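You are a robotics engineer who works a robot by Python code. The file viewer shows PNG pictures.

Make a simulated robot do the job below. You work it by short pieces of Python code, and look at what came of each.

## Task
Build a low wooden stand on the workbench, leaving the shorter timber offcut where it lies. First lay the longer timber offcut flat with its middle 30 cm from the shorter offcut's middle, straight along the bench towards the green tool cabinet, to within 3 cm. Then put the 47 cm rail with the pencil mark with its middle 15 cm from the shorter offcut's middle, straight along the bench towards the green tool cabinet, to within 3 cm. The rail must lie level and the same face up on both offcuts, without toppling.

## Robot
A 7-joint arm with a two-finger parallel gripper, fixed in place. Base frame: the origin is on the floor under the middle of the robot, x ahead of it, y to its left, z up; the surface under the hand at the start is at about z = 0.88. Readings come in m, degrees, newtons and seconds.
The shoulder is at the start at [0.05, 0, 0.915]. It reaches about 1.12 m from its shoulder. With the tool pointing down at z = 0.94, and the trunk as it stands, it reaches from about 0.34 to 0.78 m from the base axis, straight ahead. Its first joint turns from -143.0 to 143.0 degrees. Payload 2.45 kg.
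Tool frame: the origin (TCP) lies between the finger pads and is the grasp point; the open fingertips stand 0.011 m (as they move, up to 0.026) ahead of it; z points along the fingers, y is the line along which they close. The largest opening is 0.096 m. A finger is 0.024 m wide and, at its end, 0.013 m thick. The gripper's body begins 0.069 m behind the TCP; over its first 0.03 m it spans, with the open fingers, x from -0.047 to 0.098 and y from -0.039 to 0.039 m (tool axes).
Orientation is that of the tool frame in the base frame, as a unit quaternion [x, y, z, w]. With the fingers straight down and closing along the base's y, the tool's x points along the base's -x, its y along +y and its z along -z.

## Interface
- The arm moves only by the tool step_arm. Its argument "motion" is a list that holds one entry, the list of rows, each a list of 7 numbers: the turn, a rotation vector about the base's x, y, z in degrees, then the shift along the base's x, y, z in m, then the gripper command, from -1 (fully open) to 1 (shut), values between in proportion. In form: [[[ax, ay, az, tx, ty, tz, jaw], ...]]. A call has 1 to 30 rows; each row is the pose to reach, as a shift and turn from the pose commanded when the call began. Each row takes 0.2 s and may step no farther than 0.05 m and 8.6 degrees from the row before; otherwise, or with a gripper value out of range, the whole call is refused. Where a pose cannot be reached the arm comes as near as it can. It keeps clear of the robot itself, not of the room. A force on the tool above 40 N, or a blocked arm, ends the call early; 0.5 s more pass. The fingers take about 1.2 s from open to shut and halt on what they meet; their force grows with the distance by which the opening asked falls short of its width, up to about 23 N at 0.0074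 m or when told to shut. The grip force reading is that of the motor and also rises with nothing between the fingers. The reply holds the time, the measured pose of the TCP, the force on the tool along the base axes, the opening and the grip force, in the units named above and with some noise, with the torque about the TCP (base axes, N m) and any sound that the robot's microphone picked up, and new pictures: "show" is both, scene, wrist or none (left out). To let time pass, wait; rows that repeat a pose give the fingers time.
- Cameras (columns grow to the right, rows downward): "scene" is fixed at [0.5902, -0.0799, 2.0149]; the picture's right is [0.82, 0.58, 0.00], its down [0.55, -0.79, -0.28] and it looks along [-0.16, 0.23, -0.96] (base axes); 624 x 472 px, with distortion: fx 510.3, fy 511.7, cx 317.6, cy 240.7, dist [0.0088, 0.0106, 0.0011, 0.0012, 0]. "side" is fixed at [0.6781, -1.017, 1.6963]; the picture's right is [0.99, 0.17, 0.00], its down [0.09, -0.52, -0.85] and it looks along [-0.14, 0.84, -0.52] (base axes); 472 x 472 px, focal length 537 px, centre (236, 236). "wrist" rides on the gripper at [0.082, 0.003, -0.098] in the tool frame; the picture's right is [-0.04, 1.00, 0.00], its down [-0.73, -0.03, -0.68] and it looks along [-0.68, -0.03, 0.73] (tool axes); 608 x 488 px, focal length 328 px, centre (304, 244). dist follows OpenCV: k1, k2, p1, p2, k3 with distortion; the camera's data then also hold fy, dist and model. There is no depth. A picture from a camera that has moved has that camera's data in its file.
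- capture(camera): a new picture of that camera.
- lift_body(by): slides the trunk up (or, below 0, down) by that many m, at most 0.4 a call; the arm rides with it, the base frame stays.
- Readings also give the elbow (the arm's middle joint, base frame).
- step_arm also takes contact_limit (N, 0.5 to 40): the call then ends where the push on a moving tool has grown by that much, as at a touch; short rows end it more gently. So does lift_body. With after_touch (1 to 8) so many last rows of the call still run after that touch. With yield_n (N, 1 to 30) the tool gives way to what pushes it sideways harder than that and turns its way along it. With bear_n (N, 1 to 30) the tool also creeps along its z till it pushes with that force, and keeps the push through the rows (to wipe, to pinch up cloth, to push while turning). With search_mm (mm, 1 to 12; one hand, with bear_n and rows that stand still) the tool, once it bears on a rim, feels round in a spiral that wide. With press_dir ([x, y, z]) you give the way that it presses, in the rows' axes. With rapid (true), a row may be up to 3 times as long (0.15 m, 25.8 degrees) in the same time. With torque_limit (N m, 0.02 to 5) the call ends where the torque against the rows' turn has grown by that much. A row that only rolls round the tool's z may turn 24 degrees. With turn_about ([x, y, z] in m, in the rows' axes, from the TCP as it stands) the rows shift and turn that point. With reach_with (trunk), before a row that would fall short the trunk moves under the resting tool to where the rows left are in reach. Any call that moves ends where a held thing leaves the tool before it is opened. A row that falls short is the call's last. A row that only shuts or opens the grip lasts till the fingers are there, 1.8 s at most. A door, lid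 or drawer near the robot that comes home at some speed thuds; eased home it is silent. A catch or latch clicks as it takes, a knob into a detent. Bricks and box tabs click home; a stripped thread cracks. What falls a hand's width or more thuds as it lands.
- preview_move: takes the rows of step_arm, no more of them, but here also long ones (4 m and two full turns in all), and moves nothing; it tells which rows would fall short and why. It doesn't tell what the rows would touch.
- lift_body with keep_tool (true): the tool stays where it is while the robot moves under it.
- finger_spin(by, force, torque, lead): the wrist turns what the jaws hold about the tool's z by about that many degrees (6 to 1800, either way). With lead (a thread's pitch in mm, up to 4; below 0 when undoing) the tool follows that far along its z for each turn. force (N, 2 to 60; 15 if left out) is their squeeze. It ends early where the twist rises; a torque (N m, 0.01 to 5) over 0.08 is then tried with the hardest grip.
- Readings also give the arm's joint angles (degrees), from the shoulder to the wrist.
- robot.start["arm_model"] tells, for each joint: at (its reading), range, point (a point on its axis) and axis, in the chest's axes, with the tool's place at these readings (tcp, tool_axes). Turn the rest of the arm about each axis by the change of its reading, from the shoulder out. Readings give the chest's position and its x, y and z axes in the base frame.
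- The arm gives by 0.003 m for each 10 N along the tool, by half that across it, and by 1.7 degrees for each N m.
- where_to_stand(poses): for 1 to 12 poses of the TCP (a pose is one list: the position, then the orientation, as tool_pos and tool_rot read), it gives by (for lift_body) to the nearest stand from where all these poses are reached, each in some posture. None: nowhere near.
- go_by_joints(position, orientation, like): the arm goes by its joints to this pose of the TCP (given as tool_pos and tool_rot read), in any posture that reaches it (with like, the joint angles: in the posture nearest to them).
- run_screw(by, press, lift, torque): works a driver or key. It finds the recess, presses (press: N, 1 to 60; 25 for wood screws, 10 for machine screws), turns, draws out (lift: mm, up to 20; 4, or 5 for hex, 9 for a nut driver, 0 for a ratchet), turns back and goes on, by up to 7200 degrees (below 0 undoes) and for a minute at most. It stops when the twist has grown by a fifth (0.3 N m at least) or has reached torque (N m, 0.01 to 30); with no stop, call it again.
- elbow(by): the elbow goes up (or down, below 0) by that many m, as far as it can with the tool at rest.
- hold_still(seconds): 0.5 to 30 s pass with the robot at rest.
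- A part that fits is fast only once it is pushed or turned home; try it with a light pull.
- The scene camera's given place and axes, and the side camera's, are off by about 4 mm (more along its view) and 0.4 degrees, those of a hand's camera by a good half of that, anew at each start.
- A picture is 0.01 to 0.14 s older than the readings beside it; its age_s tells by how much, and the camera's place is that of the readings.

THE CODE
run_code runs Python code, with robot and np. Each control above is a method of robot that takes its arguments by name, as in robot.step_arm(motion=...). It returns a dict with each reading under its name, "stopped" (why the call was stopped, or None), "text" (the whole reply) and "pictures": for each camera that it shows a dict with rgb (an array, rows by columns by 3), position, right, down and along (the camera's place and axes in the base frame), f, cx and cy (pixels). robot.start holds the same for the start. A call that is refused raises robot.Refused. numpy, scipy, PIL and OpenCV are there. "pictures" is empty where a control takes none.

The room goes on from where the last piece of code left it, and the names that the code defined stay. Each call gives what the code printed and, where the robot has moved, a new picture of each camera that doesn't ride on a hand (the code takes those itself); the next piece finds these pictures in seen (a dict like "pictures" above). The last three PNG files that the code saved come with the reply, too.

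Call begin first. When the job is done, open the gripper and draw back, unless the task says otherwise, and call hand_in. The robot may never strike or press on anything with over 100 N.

Request:
begin()

```text
The code runs in /workdir/runs/start0.
clock: 0.0
tool_pos: [0.3296, 0.4838, 1.1143]
tool_rot: [0.001, 1.0, 0.001, 0.001]
wrist_force: [-0.9, -0.5, -0.5]
moment: [0.04, 0.0, -0.03]
finger_gap: 0.0962
grip_force: 0.0
joint angles: [-66.8, 10.9, 4.5, 13.5, -7.6, 31.1, 61.5]
elbow: [0.2176, 0.2805, 1.4114]
trunk travel left (down, up): [-0.575, 0.065]
chest position: [-0.0006, -0.0002, 0.9999]
chest axes: [[1.0, -0.0004, 0.0], [0.0004, 1.0, -0.0003], [0.0, 0.0003, 1.0]]
at 0 s; pictures: scene, side
```

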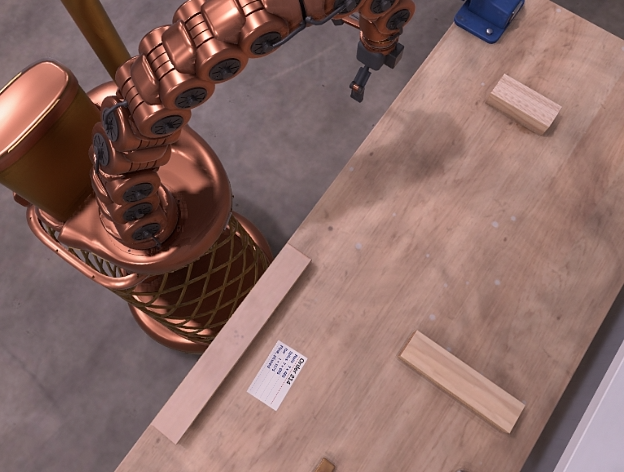

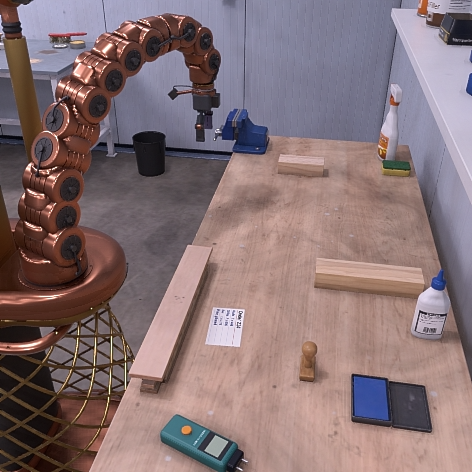

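```python
from PIL import Image
import cv2, json
print({k:(v if k!='pictures' else None) for k,v in robot.start.items()})
for k,p in robot.start['pictures'].items():
    print(k,{a:b for a,b in p.items() if a!='rgb'})
def save(p,name,s=2,box=None):
    im=Image.fromarray(np.asarray(p['rgb']).astype(np.uint8))
    if box: im=im.crop(box)
    im=im.resize((int(im.width*s),int(im.height*s)),Image.LANCZOS); im.save(name)
save(robot.start['pictures']['scene'],'scene.png',2)
save(robot.start['pictures']['side'],'side.png',2.5)
r=robot.capture(camera='wrist')
print(r['text'])
save(r['pictures']['wrist'],'wrist.png',2)
```

```text
{'stopped': None, 'text': 'clock: 0.0\ntool_pos: [0.3296, 0.4838, 1.1143]\ntool_rot: [0.001, 1.0, 0.001, 0.001]\nwrist_force: [-0.9, -0.5, -0.5]\nmoment: [0.04, 0.0, -0.03]\nfinger_gap: 0.0962\ngrip_force: 0.0\njoint angles: [-66.8, 10.9, 4.5, 13.5, -7.6, 31.1, 61.5]\nelbow: [0.2176, 0.2805, 1.4114]\ntrunk travel left (down, up): [-0.575, 0.065]\nchest position: [-0.0006, -0.0002, 0.9999]\nchest axes: [[1.0, -0.0004, 0.0], [0.0004, 1.0, -0.0003], [0.0, 0.0003, 1.0]]', 'clock': 0.0, 'tool_pos': [0.3296, 0.4838, 1.1143], 'tool_rot': [0.001, 1.0, 0.001, 0.001], 'wrist_force': [-0.9, -0.5, -0.5], 'moment': [0.04, 0.0, -0.03], 'finger_gap': 0.0962, 'grip_force': 0.0, 'joint angles': [-66.8, 10.9, 4.5, 13.5, -7.6, 31.1, 61.5], 'elbow': [0.2176, 0.2805, 1.4114], 'trunk travel left (down, up)': [-0.575, 0.065], 'chest position': [-0.0006, -0.0002, 0.9999], 'chest axes': [[1.0, -0.0004, 0.0], [0.0004, 1.0, -0.0003], [0.0, 0.0003, 1.0]], 'pictures': None, 'arm_model': {'at': [-66.8, 10.85, 4.49, 13.47, -7.57, 31.07, 61.55], 'range': [[-141.0, 141.0], [-24.0, 37.0], [-36.0, 36.0], [-17.0, 37.0], [-164.0, 164.0], [-39.0, 39.0], [-172.0, 172.0]], 'point': [[0.05,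 -0.0003, -0.0849], [0.0653, 0.0354, 0.1333], [0.0999, 0.1021, 0.2506], [0.2199, 0.282, 0.411], [0.2531, 0.3432, 0.4149], [0.3291, 0.4832, 0.3261], [0.329, 0.4832, 0.2661]], 'axis': [[0.0, 0.0003, -1.0], [-2.7575, 1.1816, 0.0004], [0.664, 1.5498, -1.0758], [-3.4992, 1.8649, 0.5269], [0.4762, 0.8776, 0.0561], [-2.6369, 1.4307, 0.0005], [-0.0001, 0.0001, -1.0]], 'slides': [False, False, False, False, False, False, False], 'tcp': [0.329, 0.4833, 0.1145], 'tool_axes': [[-1.0, 0.0005, 0.0001], [0.0005, 1.0, 0.0001], [-0.0001, 0.0001, -1.0]]}}
scene {'position': array([ 0.5902, -0.0799,  2.0149]), 'right': array([0.8177, 0.5757, 0.    ]), 'down': array([ 0.5526, -0.785 , -0.28  ]), 'along': array([-0.1612,  0.229 , -0.96  ]), 'f': 510.3, 'cx': 317.6, 'cy': 240.7, 'fy': 511.7, 'dist': array([0.0088, 0.0106, 0.0011, 0.0012, 0.    ]), 'model': 'radial', 'age_s': 0.039}
wrist {'position': array([0.2469, 0.486 , 1.212 ]), 'right': array([ 0.0409,  0.9992, -0.0012]), 'down': array([ 0.7334, -0.0292,  0.6791]), 'along': array([ 0.6785, -0.0287, -0.734 ]), 'f': 327.6, 'cx': 304.0, 'cy': 244.0, 'age_s': 0.053}
side {'position': array([ 0.6781, -1.017 ,  1.6963]), 'right': array([0.9854, 0.17  , 0.    ]), 'down': array([ 0.0889, -0.5155, -0.8523]), 'along': array([-0.1449,  0.8398, -0.5231]), 'f': 537.0, 'cx': 236.0, 'cy': 236.0, 'age_s': 0.046}
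taken
at 0 s; pictures: scene.png, side.png, wrist.png
```

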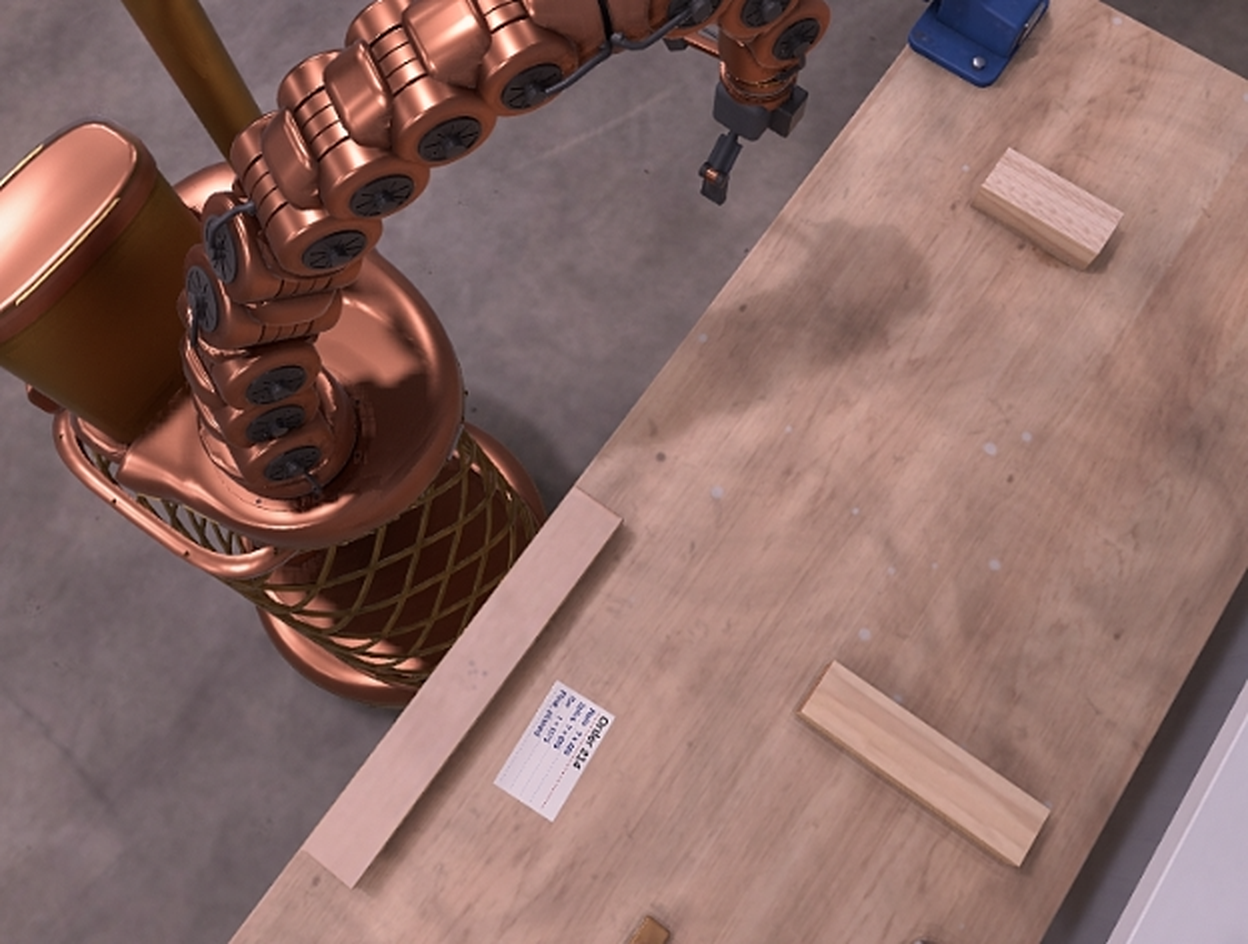

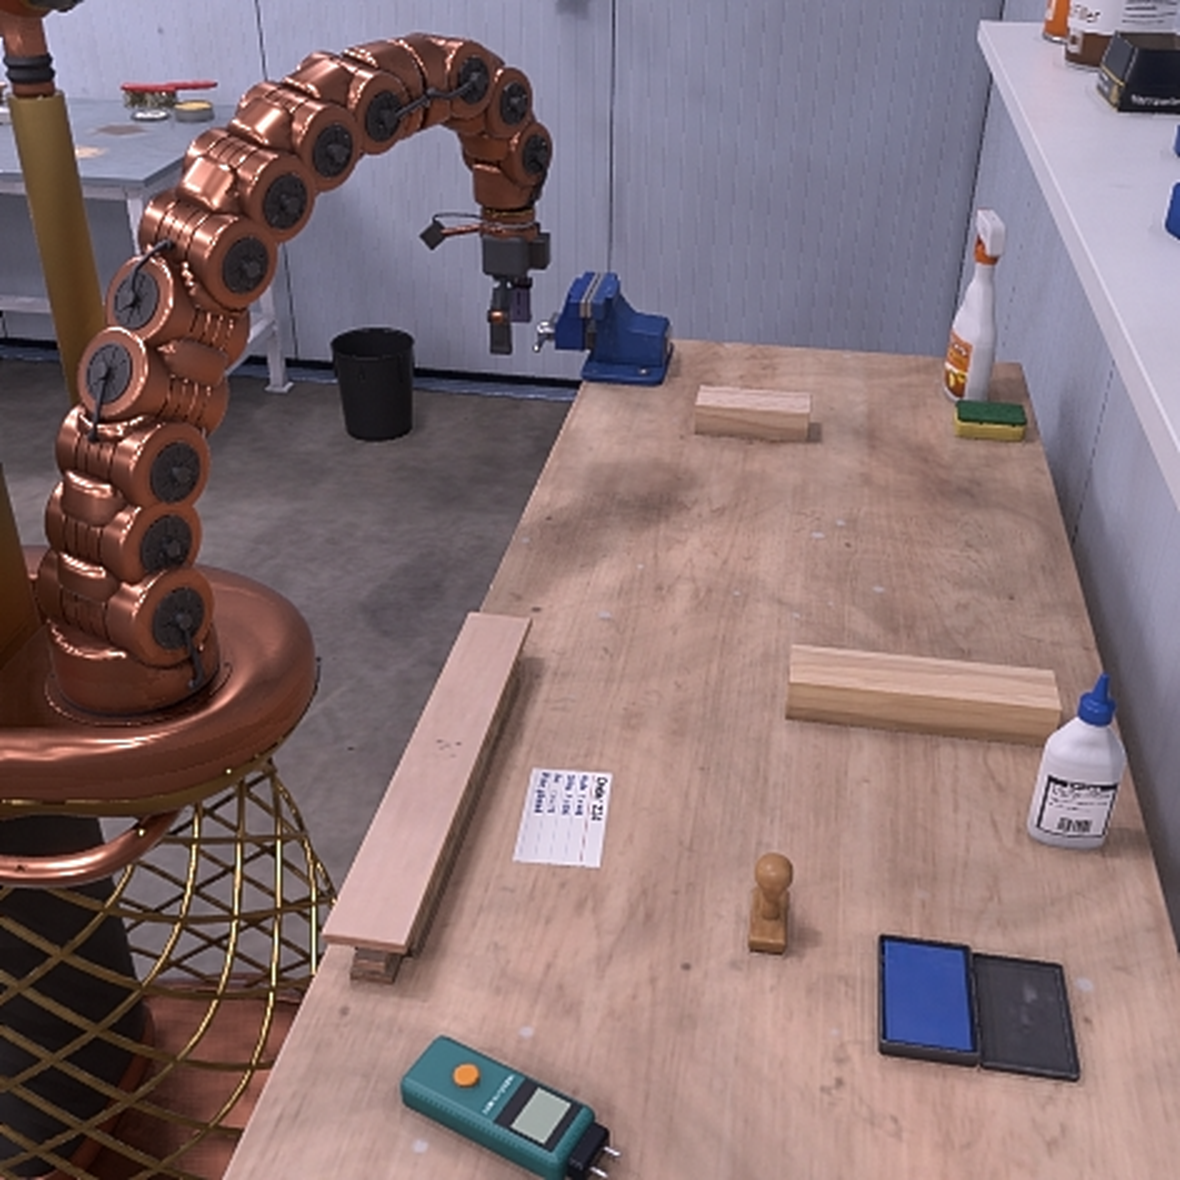

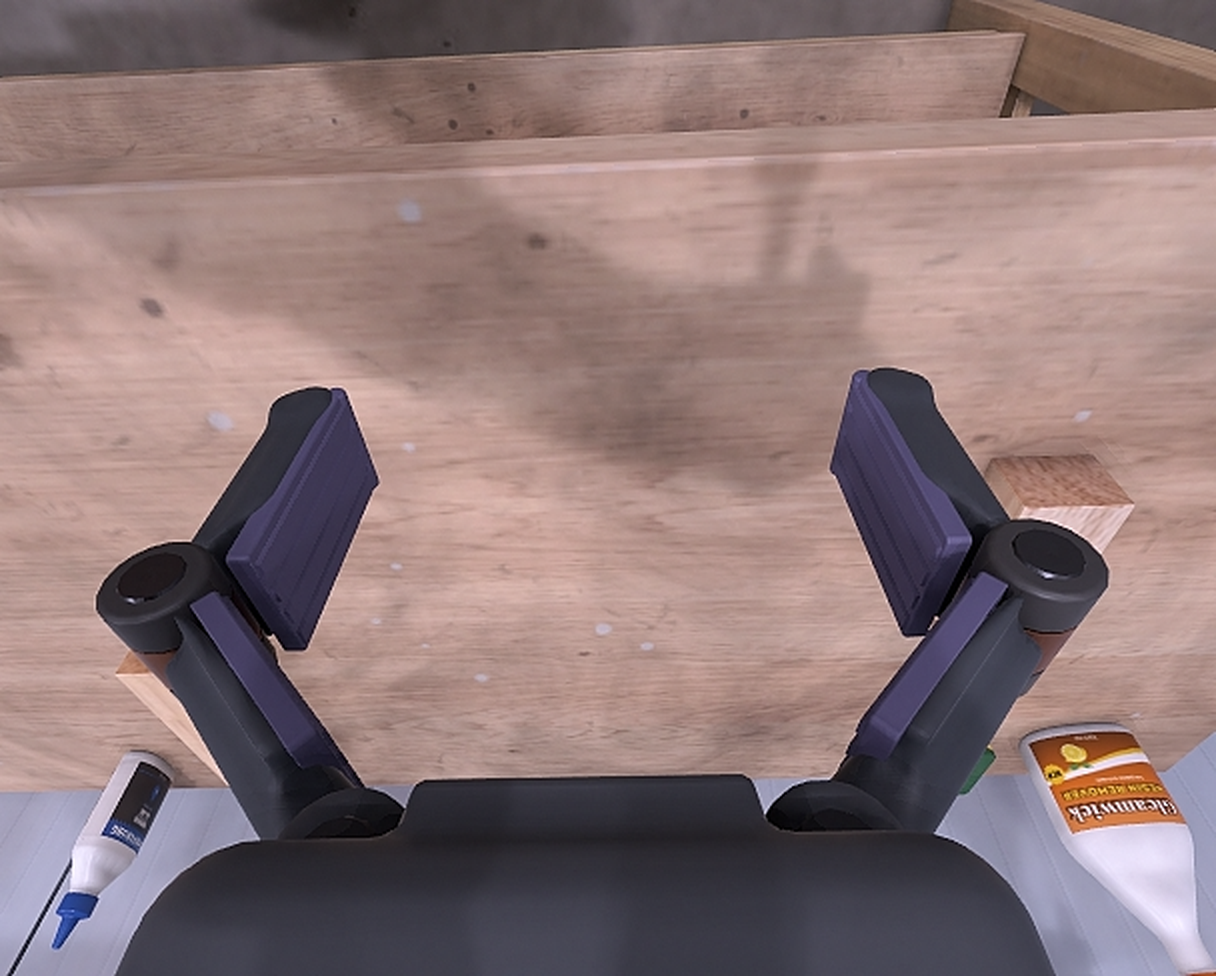

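```python
S0=robot.start['pictures']
def ray(p,u,v):
    f=p['f']; fy=p.get('fy',f)
    if 'dist' in p and p['dist'] is not None:
        K=np.array([[f,0,p['cx']],[0,fy,p['cy']],[0,0,1]])
        x,y=cv2.undistortPoints(np.array([[[u,v]]],float),K,np.array(p['dist'],float))[0,0]
    else:
        x=(u-p['cx'])/f; y=(v-p['cy'])/fy
    d=np.array(p['right'])*x+np.array(p['down'])*y+np.array(p['along'])
    return np.array(p['position']),d/np.linalg.norm(d)
def onz(p,u,v,z):
    o,d=ray(p,u,v); return o+d*(z-o[2])/d[2]
def proj(p,P):
    P=np.array(P,float)-np.array(p['position'])
    x=P@np.array(p['right'])/(P@np.array(p['along'])); y=P@np.array(p['down'])/(P@np.array(p['along']))
    if 'dist' in p and p['dist'] is not None:
        k1,k2,p1,p2,k3=p['dist']; r2=x*x+y*y; k=1+k1*r2+k2*r2*r2+k3*r2**3
        x,y=x*k+2*p1*x*y+p2*(r2+2*x*x), y*k+p1*(r2+2*y*y)+2*p2*x*y
    return np.array([p['cx']+p['f']*x,p['cy']+p.get('fy',p['f'])*y])
def tri(*obs):
    A=np.zeros((3,3));b=np.zeros(3);rs=[]
    for p,u,v in obs:
        o,d=ray(p,u,v);M=np.eye(3)-np.outer(d,d);A+=M;b+=M@o;rs.append((o,M))
    X=np.linalg.solve(A,b)
    return X,[float(np.linalg.norm(M@(X-o))) for o,M in rs]
np.set_printoptions(precision=4,suppress=True)
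sc,sd=S0['scene'],S0['side']
def T(a,b): 
    X,e=tri((sc,a[0]/2-.25,a[1]/2-.25),(sd,b[0]/2.5-.3,b[1]/2.5-.3)); print(X,np.round(e,4)); return X
print('rail');
for a,b in [((577,486),(471,613)),((623,520),(531,619)),((353,887),(404,947)),((302,849),(324,936))]: T(a,b)
print('long')
for a,b in [((835,660),(791,646)),((1050,809),(1054,671)),((1020,866),(1061,708)),((799,712),(789,682))]: T(a,b)
print('short')
for a,b in [((1010,148),(701,386)),((1124,214),(810,393)),((1098,255),(810,413)),((980,186),(696,405))]: T(a,b)
print('paper')
for a,b in [((558,681),(532,768)),((615,716),(613,773)),((553,821),(600,867)),((494,783),(513,861))]: T(a,b)
save(sd,'a.png',7,(110,230,240,410))
save(sc,'b.png',5,(130,230,330,460))
```

```text
rail
[0.3553 0.1357 0.9372] [0.0039 0.0039]
[0.4197 0.1334 0.9385] [0.0033 0.0033]
[ 0.4165 -0.3232  0.9311] [0.0022 0.0022]
[ 0.3532 -0.3247  0.9332] [0.0018 0.0018]
long
[0.6886 0.1399 0.9315] [0.0027 0.0027]
[0.9455 0.1389 0.9317] [0.0004 0.0004]
[0.9452 0.074  0.9337] [0.0015 0.0015]
[0.6879 0.0731 0.9332] [0.001 0.001]
short
[0.5332 0.7803 0.9388] [0.0046 0.0046]
[0.6877 0.7766 0.9412] [0.0041 0.0041]
[0.6893 0.7138 0.9381] [0.0033 0.0033]
[0.5312 0.7158 0.937 ] [0.003 0.003]
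paper
[ 0.4575 -0.0442  0.8873] [0.0037 0.0037]
[ 0.532  -0.0383  0.8872] [0.0014 0.0014]
[ 0.5405 -0.163   0.8847] [0.0016 0.0016]
[ 0.4657 -0.1686  0.8848] [0.0026 0.0026]
at 0 s; pictures: a.png, b.png
```

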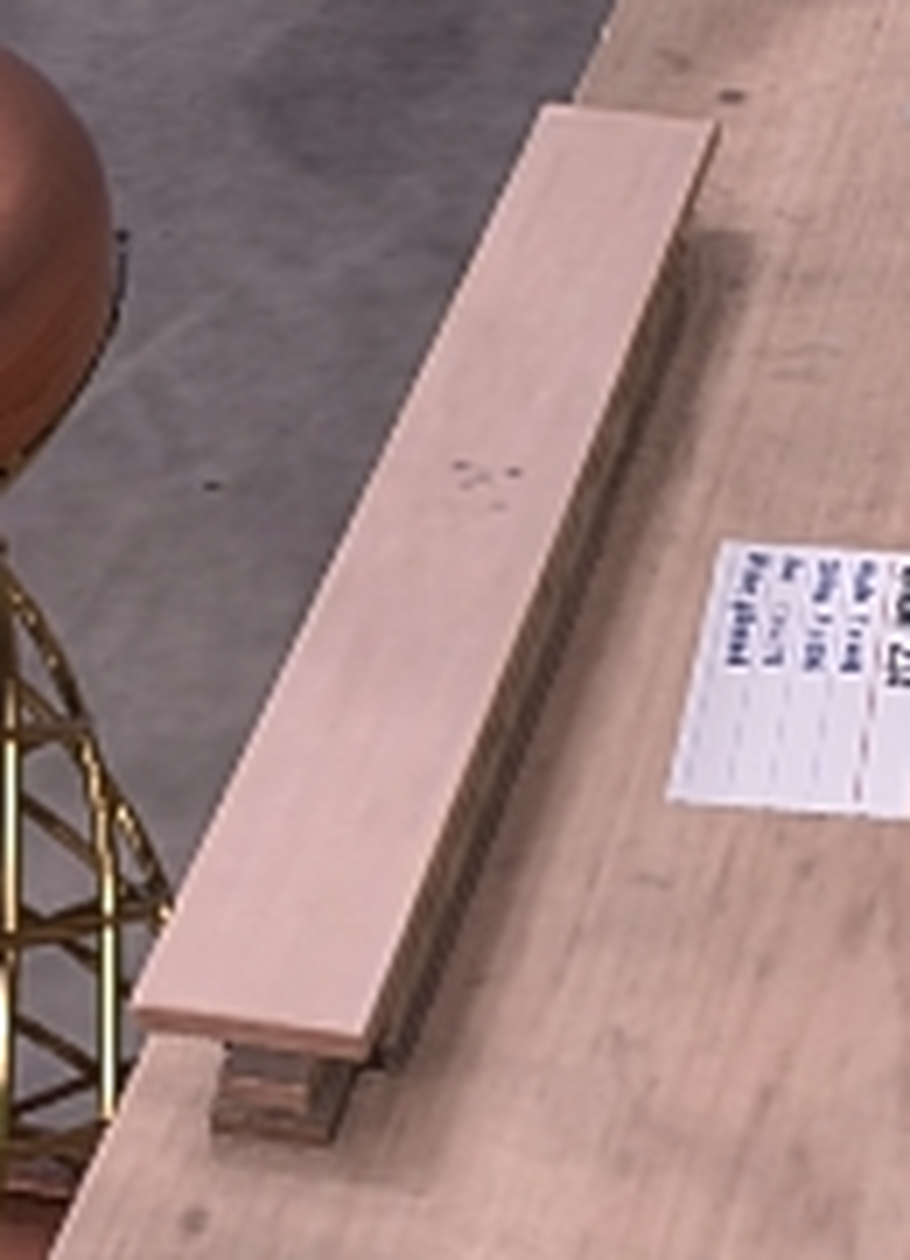

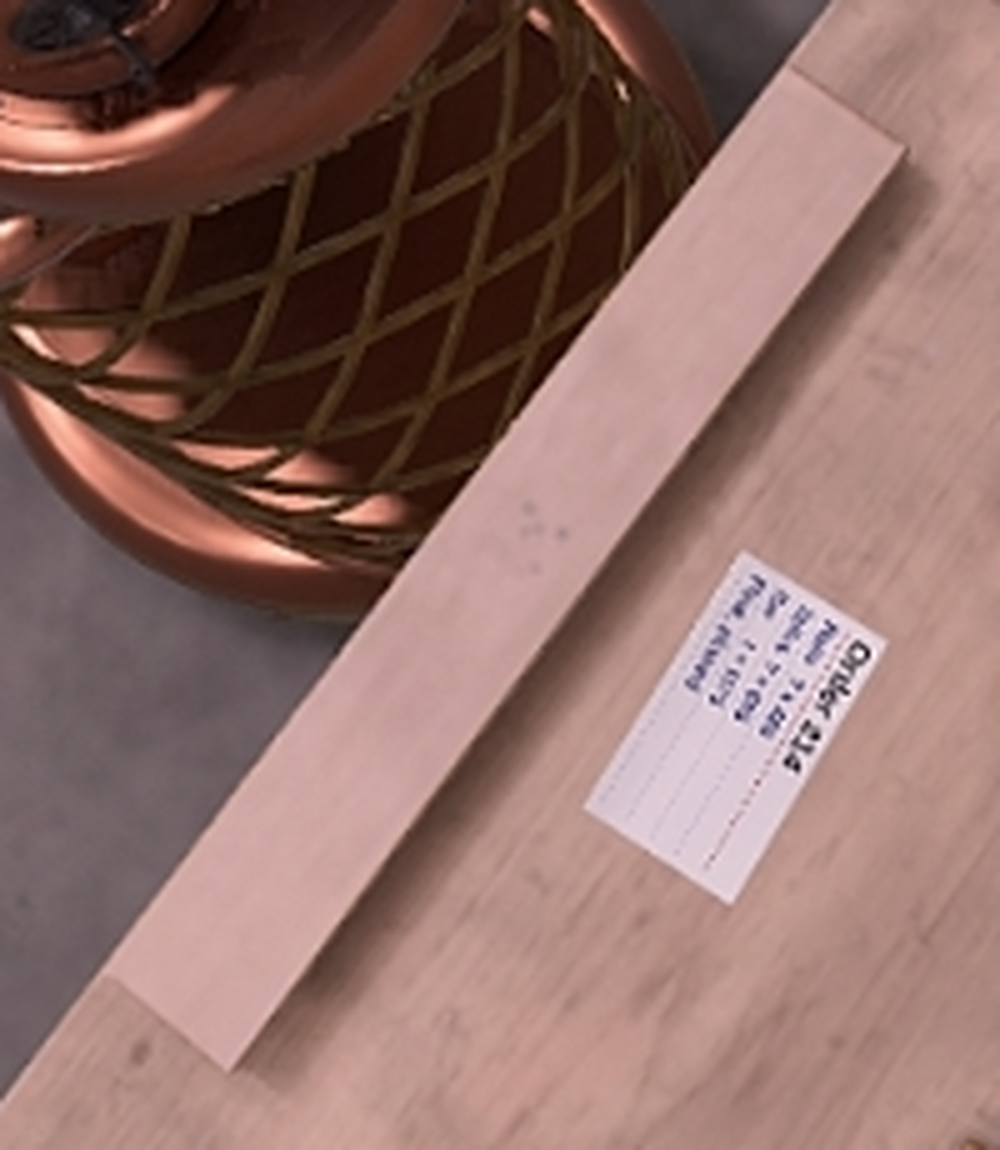

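```python
from scipy.spatial.transform import Rotation as R
R0=R.from_quat([0,1,0,0])
def ori(yaw=0,tilt=0):
    # tilt>0: fingers swing toward the way the camera looks
    return R.from_euler('z',yaw,degrees=True)*R.from_euler('y',-tilt,degrees=True)*R0
state={'p':np.array(robot.start['tool_pos']),'R':R.from_quat(robot.start['tool_rot']),'jaw':-1.0}
last=robot.start
def rows_to(p,Rt=None,jaw=None,step=0.03,astep=6,ease=True):
    if Rt is None: Rt=state['R']
    if jaw is None: jaw=state['jaw']
    d=np.array(p,float)-state['p']; rv=(Rt*state['R'].inv()).as_rotvec(degrees=True)
    n=max(1,int(np.ceil(max(np.linalg.norm(d)/step,np.linalg.norm(rv)/astep))))
    if ease and n>2:
        n=int(np.ceil(n*1.25)); t=np.arange(1,n+1)/n; a=0.2
        s=np.where(t<a,t*t/(2*a*(1-a)),np.where(t>1-a,1-(1-t)**2/(2*a*(1-a)),(t-a/2)/(1-a)))
    else: s=np.arange(1,n+1)/n
    return s,d,rv,jaw
def brief(r):
    print({k:r.get(k) for k in ['clock','tool_pos','tool_rot','wrist_force','moment','finger_gap','grip_force','joint angles','elbow','trunk travel left (down, up)','stopped']})
def preview(p,Rt=None):
    s,d,rv,jaw=rows_to(p,Rt,ease=False)
    if len(s)>30: s=np.arange(1,31)/30
    r=robot.preview_move(motion=[[list(map(float,[*(rv*k),*(d*k),jaw])) for k in s]]); print(r['text']); return r
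def move(p,Rt=None,jaw=None,step=0.03,astep=6,ease=True,quiet=False,**kw):
    global last
    s,d,rv,jaw=rows_to(p,Rt,jaw,step,astep,ease)
    p0=state['p'].copy();Ra=state['R']; s0=0
    for i in range(0,len(s),30):
        ch=s[i:i+30]
        r=robot.step_arm(motion=[[list(map(float,[*(rv*(k-s0)),*(d*(k-s0)),jaw])) for k in ch]],**kw)
        last=r; s0=ch[-1]
        state['jaw']=jaw
        state['p']=p0+d*s0; state['R']=R.from_rotvec(rv*s0,degrees=True)*Ra
        err=np.linalg.norm(np.array(r['tool_pos'])-state['p'])
        aerr=np.degrees((R.from_quat(r['tool_rot'])*state['R'].inv()).magnitude())
        if r['stopped'] or err>0.008 or aerr>3:
            print('!!',r['text'])
            state['p']=np.array(r['tool_pos']);state['R']=R.from_quat(r['tool_rot'])
            return r
    if not quiet: brief(r)
    return r
def wrist(name='wrist.png',s=2):
    p=robot.capture(camera='wrist')['pictures']['wrist']; save(p,name,s); return p
preview([0.5,0.3,1.2],ori(-90,35))
```

```text
would fall short: row 10, 11, 12, 13, 14, 15, 16 (row 10: joint 6 at its end (1 is at the shoulder); short by 0.01 m and 3.0 degrees; no clear posture reaches the last pose from here; it does with the tool turned by [11.0, -9.0, 6.0] degrees about the base axes; with reach_with the robot looks for a place from which the rows are in reach)
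at 0 s; pictures: scene, side
```

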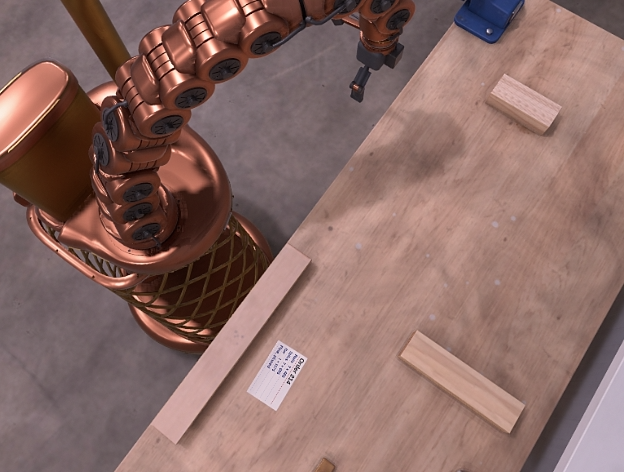

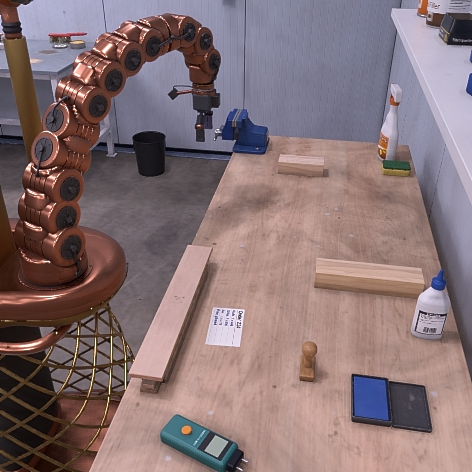

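```python
for p,o in [([0.5,0.3,1.12],(-90,15)),([0.5,0.3,1.12],(-90,0)),([0.5,0.15,1.12],(-90,25)),([0.5,0.0,1.12],(-90,30))]:
    print(p,o); preview(p,ori(*o))
def pose(p,Rt): return list(map(float,[*p,*Rt.as_quat()]))
for name,ps in dict(longpick=[pose([0.817,0.106,0.905],ori()),pose([0.817,0.106,1.0],ori())],
   longplace=[pose([0.61,0.447,0.905],ori()),pose([0.61,0.447,1.0],ori())],
   railpick=[pose([0.386,-0.095,0.91],ori(90)),pose([0.386,-0.095,1.03],ori(90))],
   railpick2=[pose([0.386,-0.095,0.91],ori(-90)),pose([0.386,-0.095,1.03],ori(-90))],
   railplace=[pose([0.61,0.597,0.96],ori(90)),pose([0.61,0.597,1.03],ori(90))],
   railplace2=[pose([0.61,0.597,0.96],ori(-90)),pose([0.61,0.597,1.03],ori(-90))]).items():
    print(name,robot.where_to_stand(poses=ps)['text'])
```

```text
[0.5, 0.3, 1.12] (-90, 15)
every row is in reach
[0.5, 0.3, 1.12] (-90, 0)
every row is in reach
[0.5, 0.15, 1.12] (-90, 25)
every row is in reach
[0.5, 0.0, 1.12] (-90, 30)
every row is in reach
longpick by: None
longplace by: 0.0
railpick by: 0.0
railpick2 by: 0.0
railplace by: None
railplace2 by: None
at 0 s; pictures: scene, side
```

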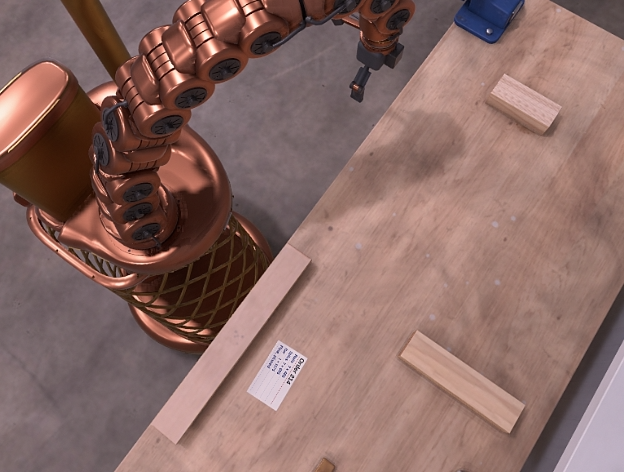

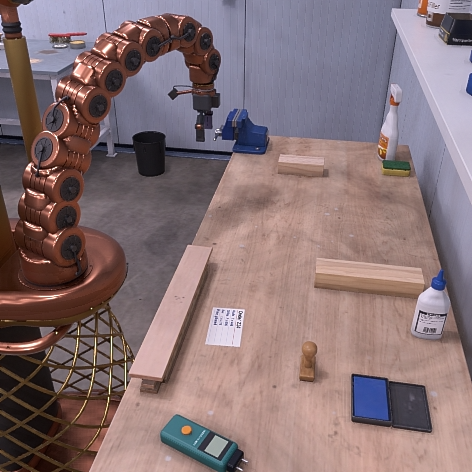

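```python
move([0.5,0.0,1.12],ori(-90,30),step=0.04,astep=7)
W1=wrist()
```

```text
{'clock': 4.1, 'tool_pos': [0.5002, 0.0006, 1.1208], 'tool_rot': [0.684, 0.683, -0.183, 0.18], 'wrist_force': [0.8, -0.7, 0.6], 'moment': [-0.02, 0.0, 0.02], 'finger_gap': 0.0962, 'grip_force': 0.0, 'joint angles': [-15.7, 5.8, -2.5, 21.5, -23.6, 28.8, 110.3], 'elbow': [0.2879, 0.0895, 1.4344], 'trunk travel left (down, up)': [-0.575, 0.065], 'stopped': None}
at 4 s; pictures: scene, side, wrist.png
```

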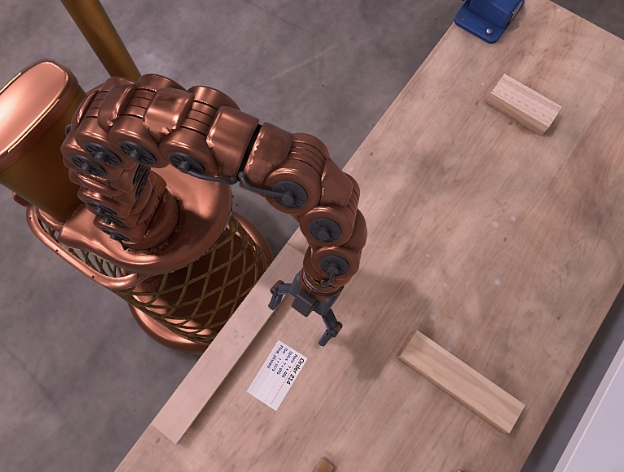

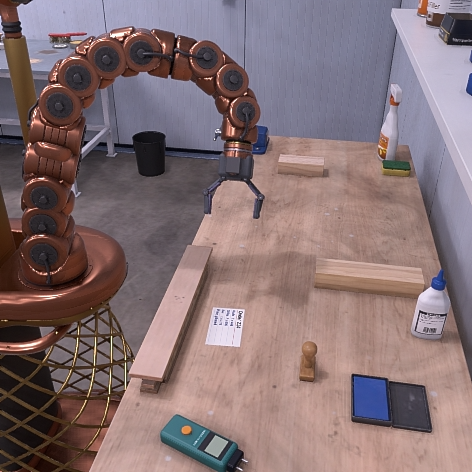

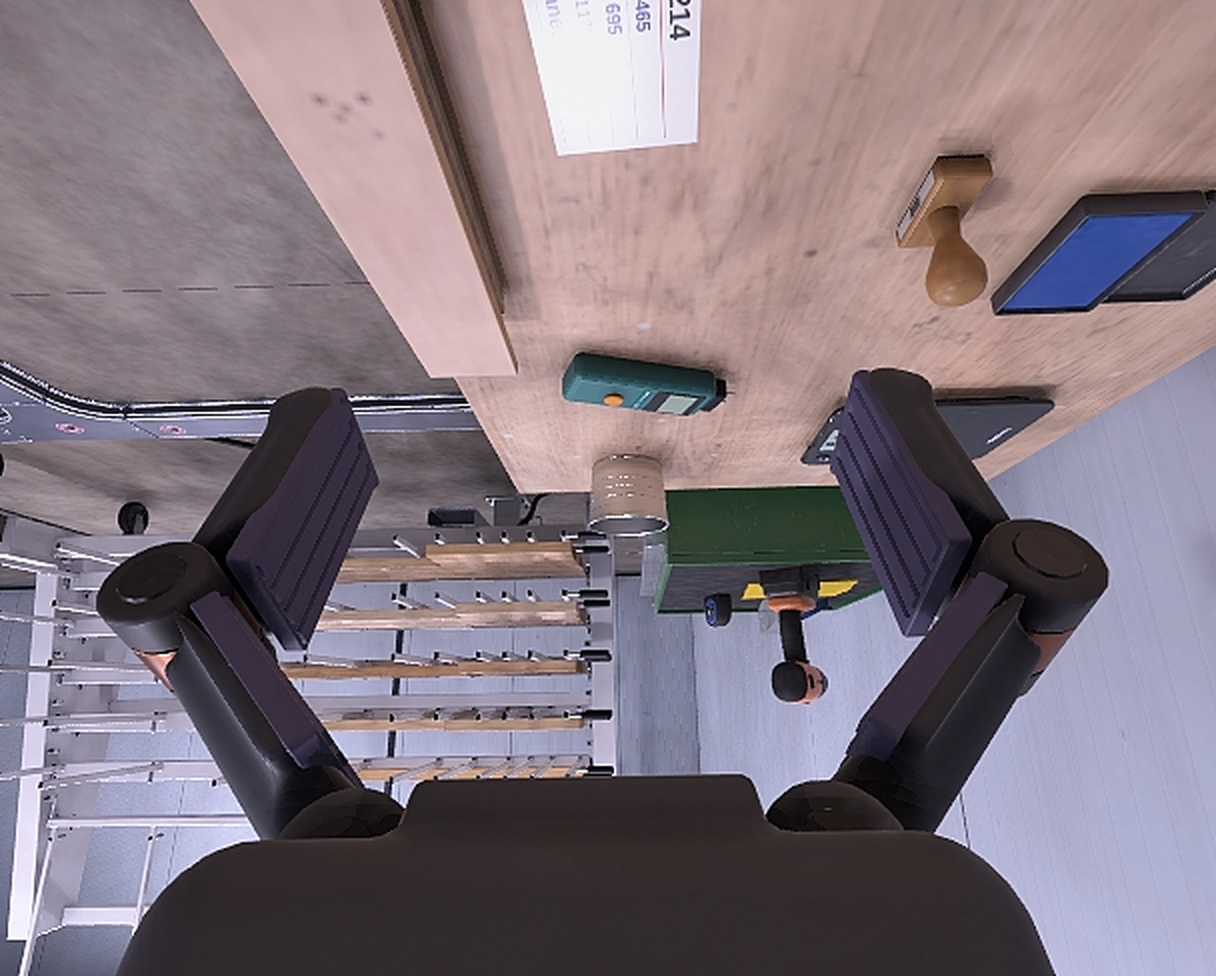

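```python
for uv in [(230,940),(577,478),(700,318),(905,50)]:
    print('edge',onz(sc,uv[0]/2-.25,uv[1]/2-.25,0.882))
for uv in [(1050,940),(1245,575)]:
    print('back edge',onz(sc,uv[0]/2-.25,uv[1]/2-.25,0.882))
for uv in [(226,1178),(583,384),(1022,365),(1178,945)]:
    print('side edge',onz(sd,uv[0]/2.5-.3,uv[1]/2.5-.3,0.882))
preview([0.39,0.22,1.0],ori(-90,0))
move([0.39,0.22,1.0],ori(-90,0),step=0.04,astep=7)
W2=wrist()
```

```text
edge [ 0.3405 -0.444   0.882 ]
edge [0.3417 0.1551 0.882 ]
edge [0.3448 0.4041 0.882 ]
edge [0.3494 0.8767 0.882 ]
back edge [1.0225 0.0372 0.882 ]
back edge [1.0195 0.4947 0.882 ]
side edge [ 0.3384 -0.5006  0.882 ]
side edge [0.3367 0.8912 0.882 ]
side edge [1.0141 1.0866 0.882 ]
side edge [ 1.0151 -0.1699  0.882 ]
every row is in reach
{'clock': 6.3, 'tool_pos': [0.3889, 0.2219, 0.9989], 'tool_rot': [0.706, 0.708, -0.002, 0.001], 'wrist_force': [0.0, -0.7, 0.0], 'moment': [0.02, -0.01, 0.0], 'finger_gap': 0.0962, 'grip_force': 0.1, 'joint angles': [-34.1, 4.0, 1.4, 28.5, -3.6, 18.1, 125.4], 'elbow': [0.2514, 0.1246, 1.4142], 'trunk travel left (down, up)': [-0.575, 0.065], 'stopped': None}
at 6 s; pictures: scene, side, wrist.png
```

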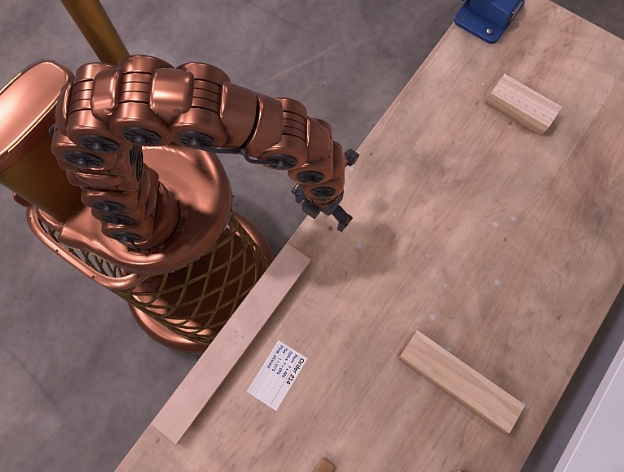

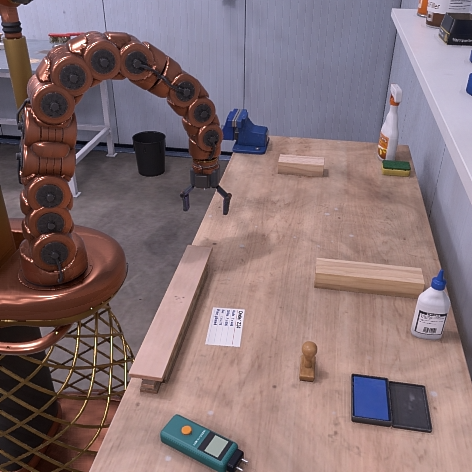

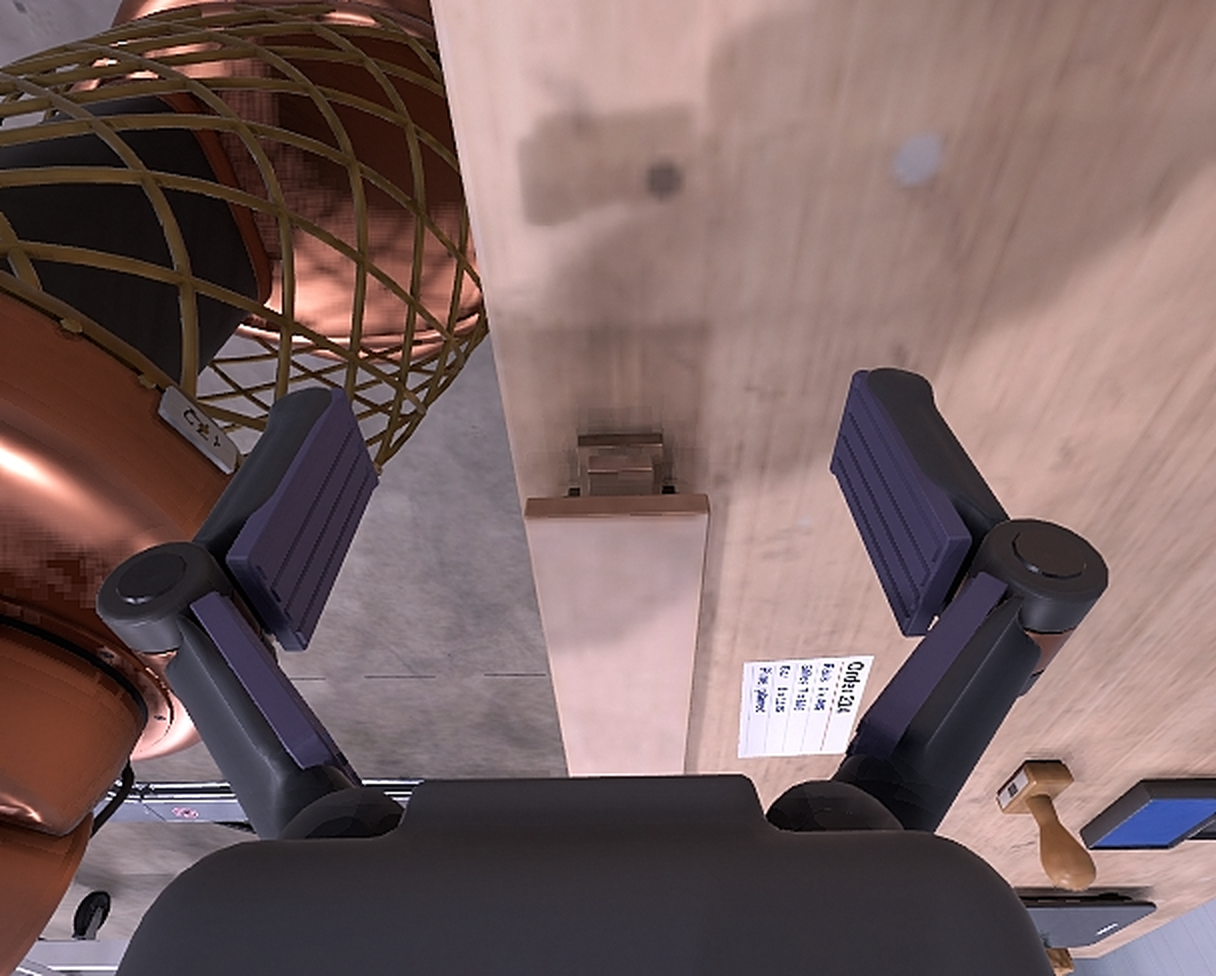

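```python
save(W2,'a.png',8,(250,195,370,275))
r=preview([0.40,0.22,0.935],ori(-90,15))
if 'every row' in r['text']:
    move([0.40,0.22,0.935],ori(-90,15),step=0.03,astep=6)
    W3=wrist()
    u,v=proj(W3,[0.388,0.135,0.91]); save(W3,'b.png',7,(int(u-70),int(v-60),int(u+70),int(v+60)))
```

```text
every row is in reach
{'clock': 7.6, 'tool_pos': [0.399, 0.2199, 0.9358], 'tool_rot': [0.702, 0.701, -0.09, 0.093], 'wrist_force': [-0.9, 0.5, -0.3], 'moment': [-0.01, 0.02, 0.04], 'finger_gap': 0.0962, 'grip_force': 0.2, 'joint angles': [-37.0, 8.2, -5.2, 27.4, -2.3, 18.4, 132.1], 'elbow': [0.2689, 0.2128, 1.3615], 'trunk travel left (down, up)': [-0.575, 0.065], 'stopped': None}
at 8 s; pictures: scene, side, a.png, wrist.png, b.png
```

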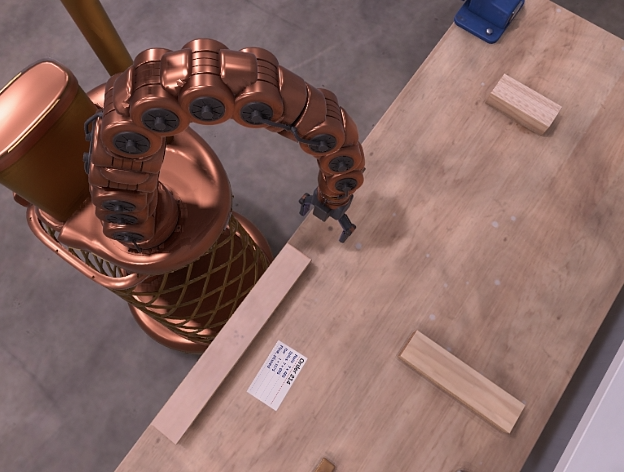

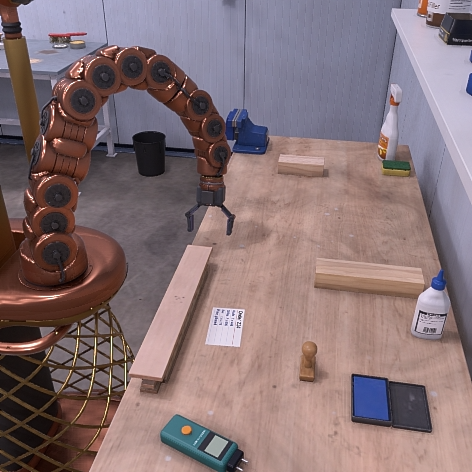

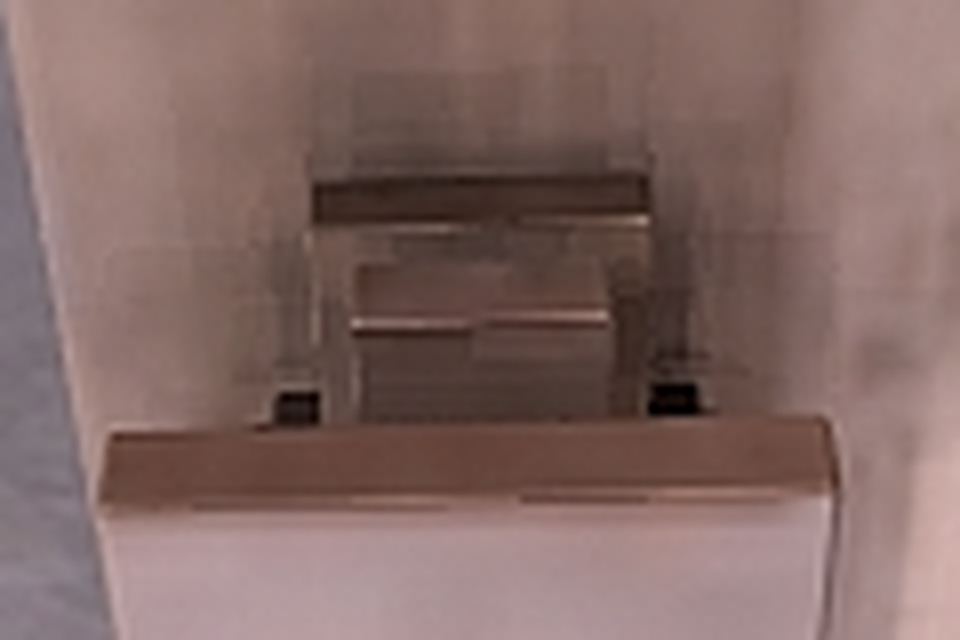

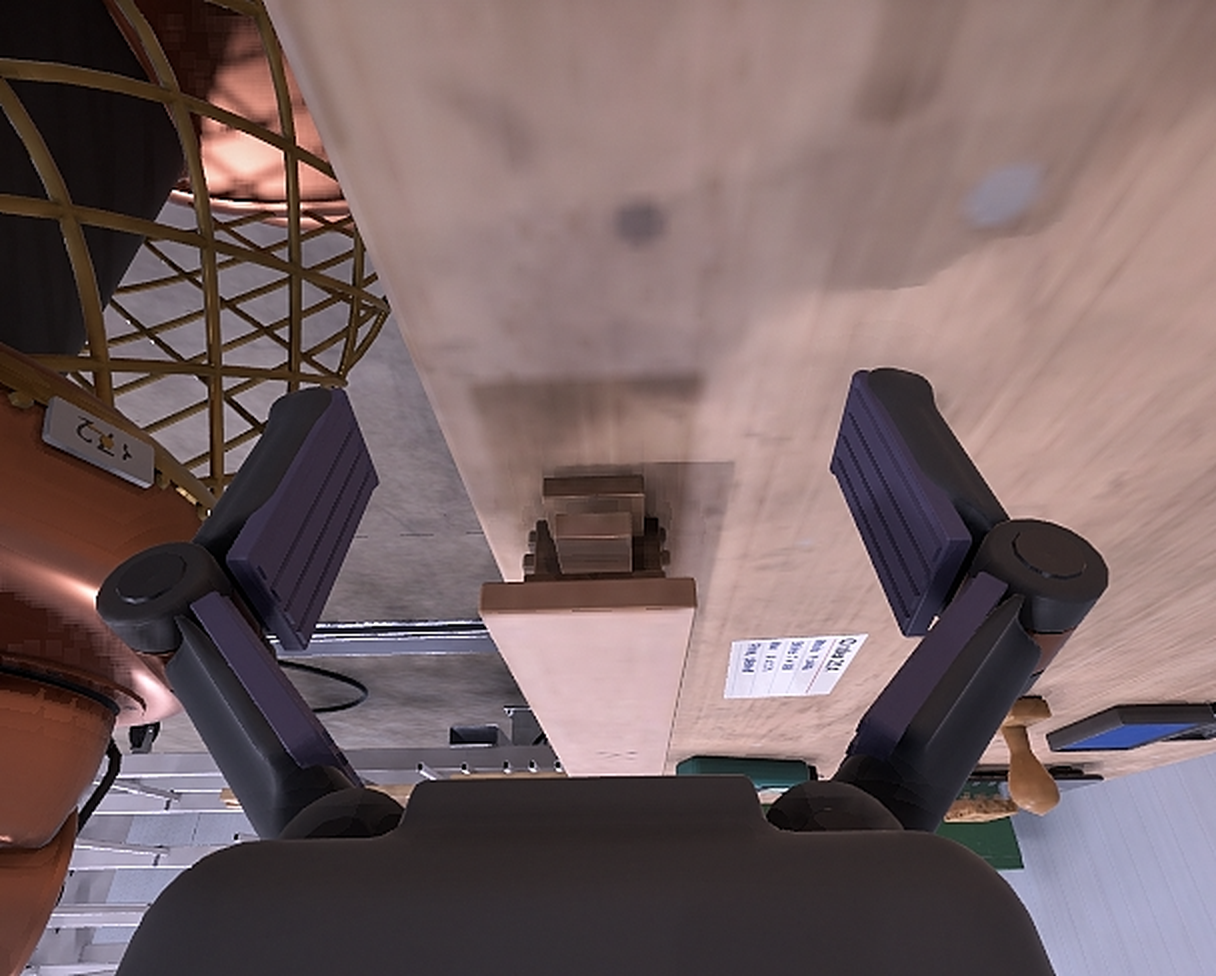

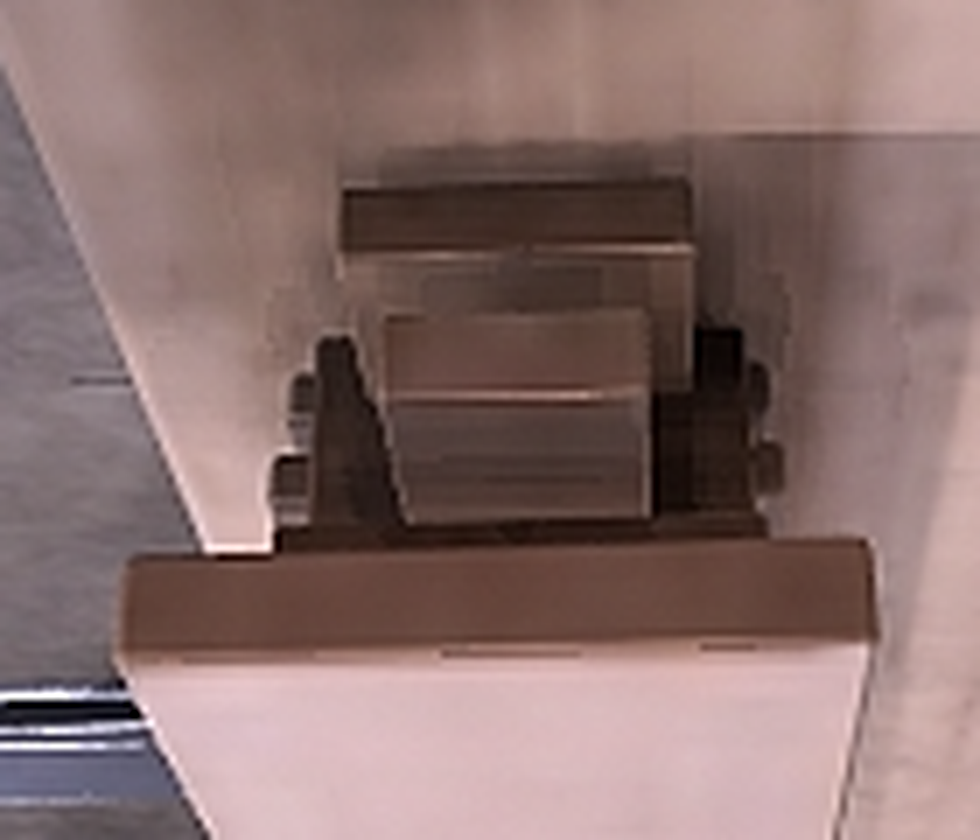

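```python
move([0.45,0.2,1.02],ori(-100,5),step=0.04,quiet=True)
r=preview([0.52,-0.02,0.96],ori(-160,10))
if 'every row' in r['text']:
    move([0.52,-0.02,0.96],ori(-160,10),step=0.04,astep=7)
    W4=wrist()
```

```text
every row is in reach
{'clock': 11.7, 'tool_pos': [0.5187, -0.0202, 0.9589], 'tool_rot': [0.981, 0.172, -0.086, 0.014], 'wrist_force': [-0.3, -0.2, -0.1], 'moment': [-0.01, -0.01, -0.02], 'finger_gap': 0.0962, 'grip_force': 0.1, 'joint angles': [1.3, 10.1, -1.0, 22.8, -1.8, 22.5, 160.5], 'elbow': [0.3892, 0.0016, 1.3615], 'trunk travel left (down, up)': [-0.575, 0.065], 'stopped': None}
at 12 s; pictures: scene, side, wrist.png
```

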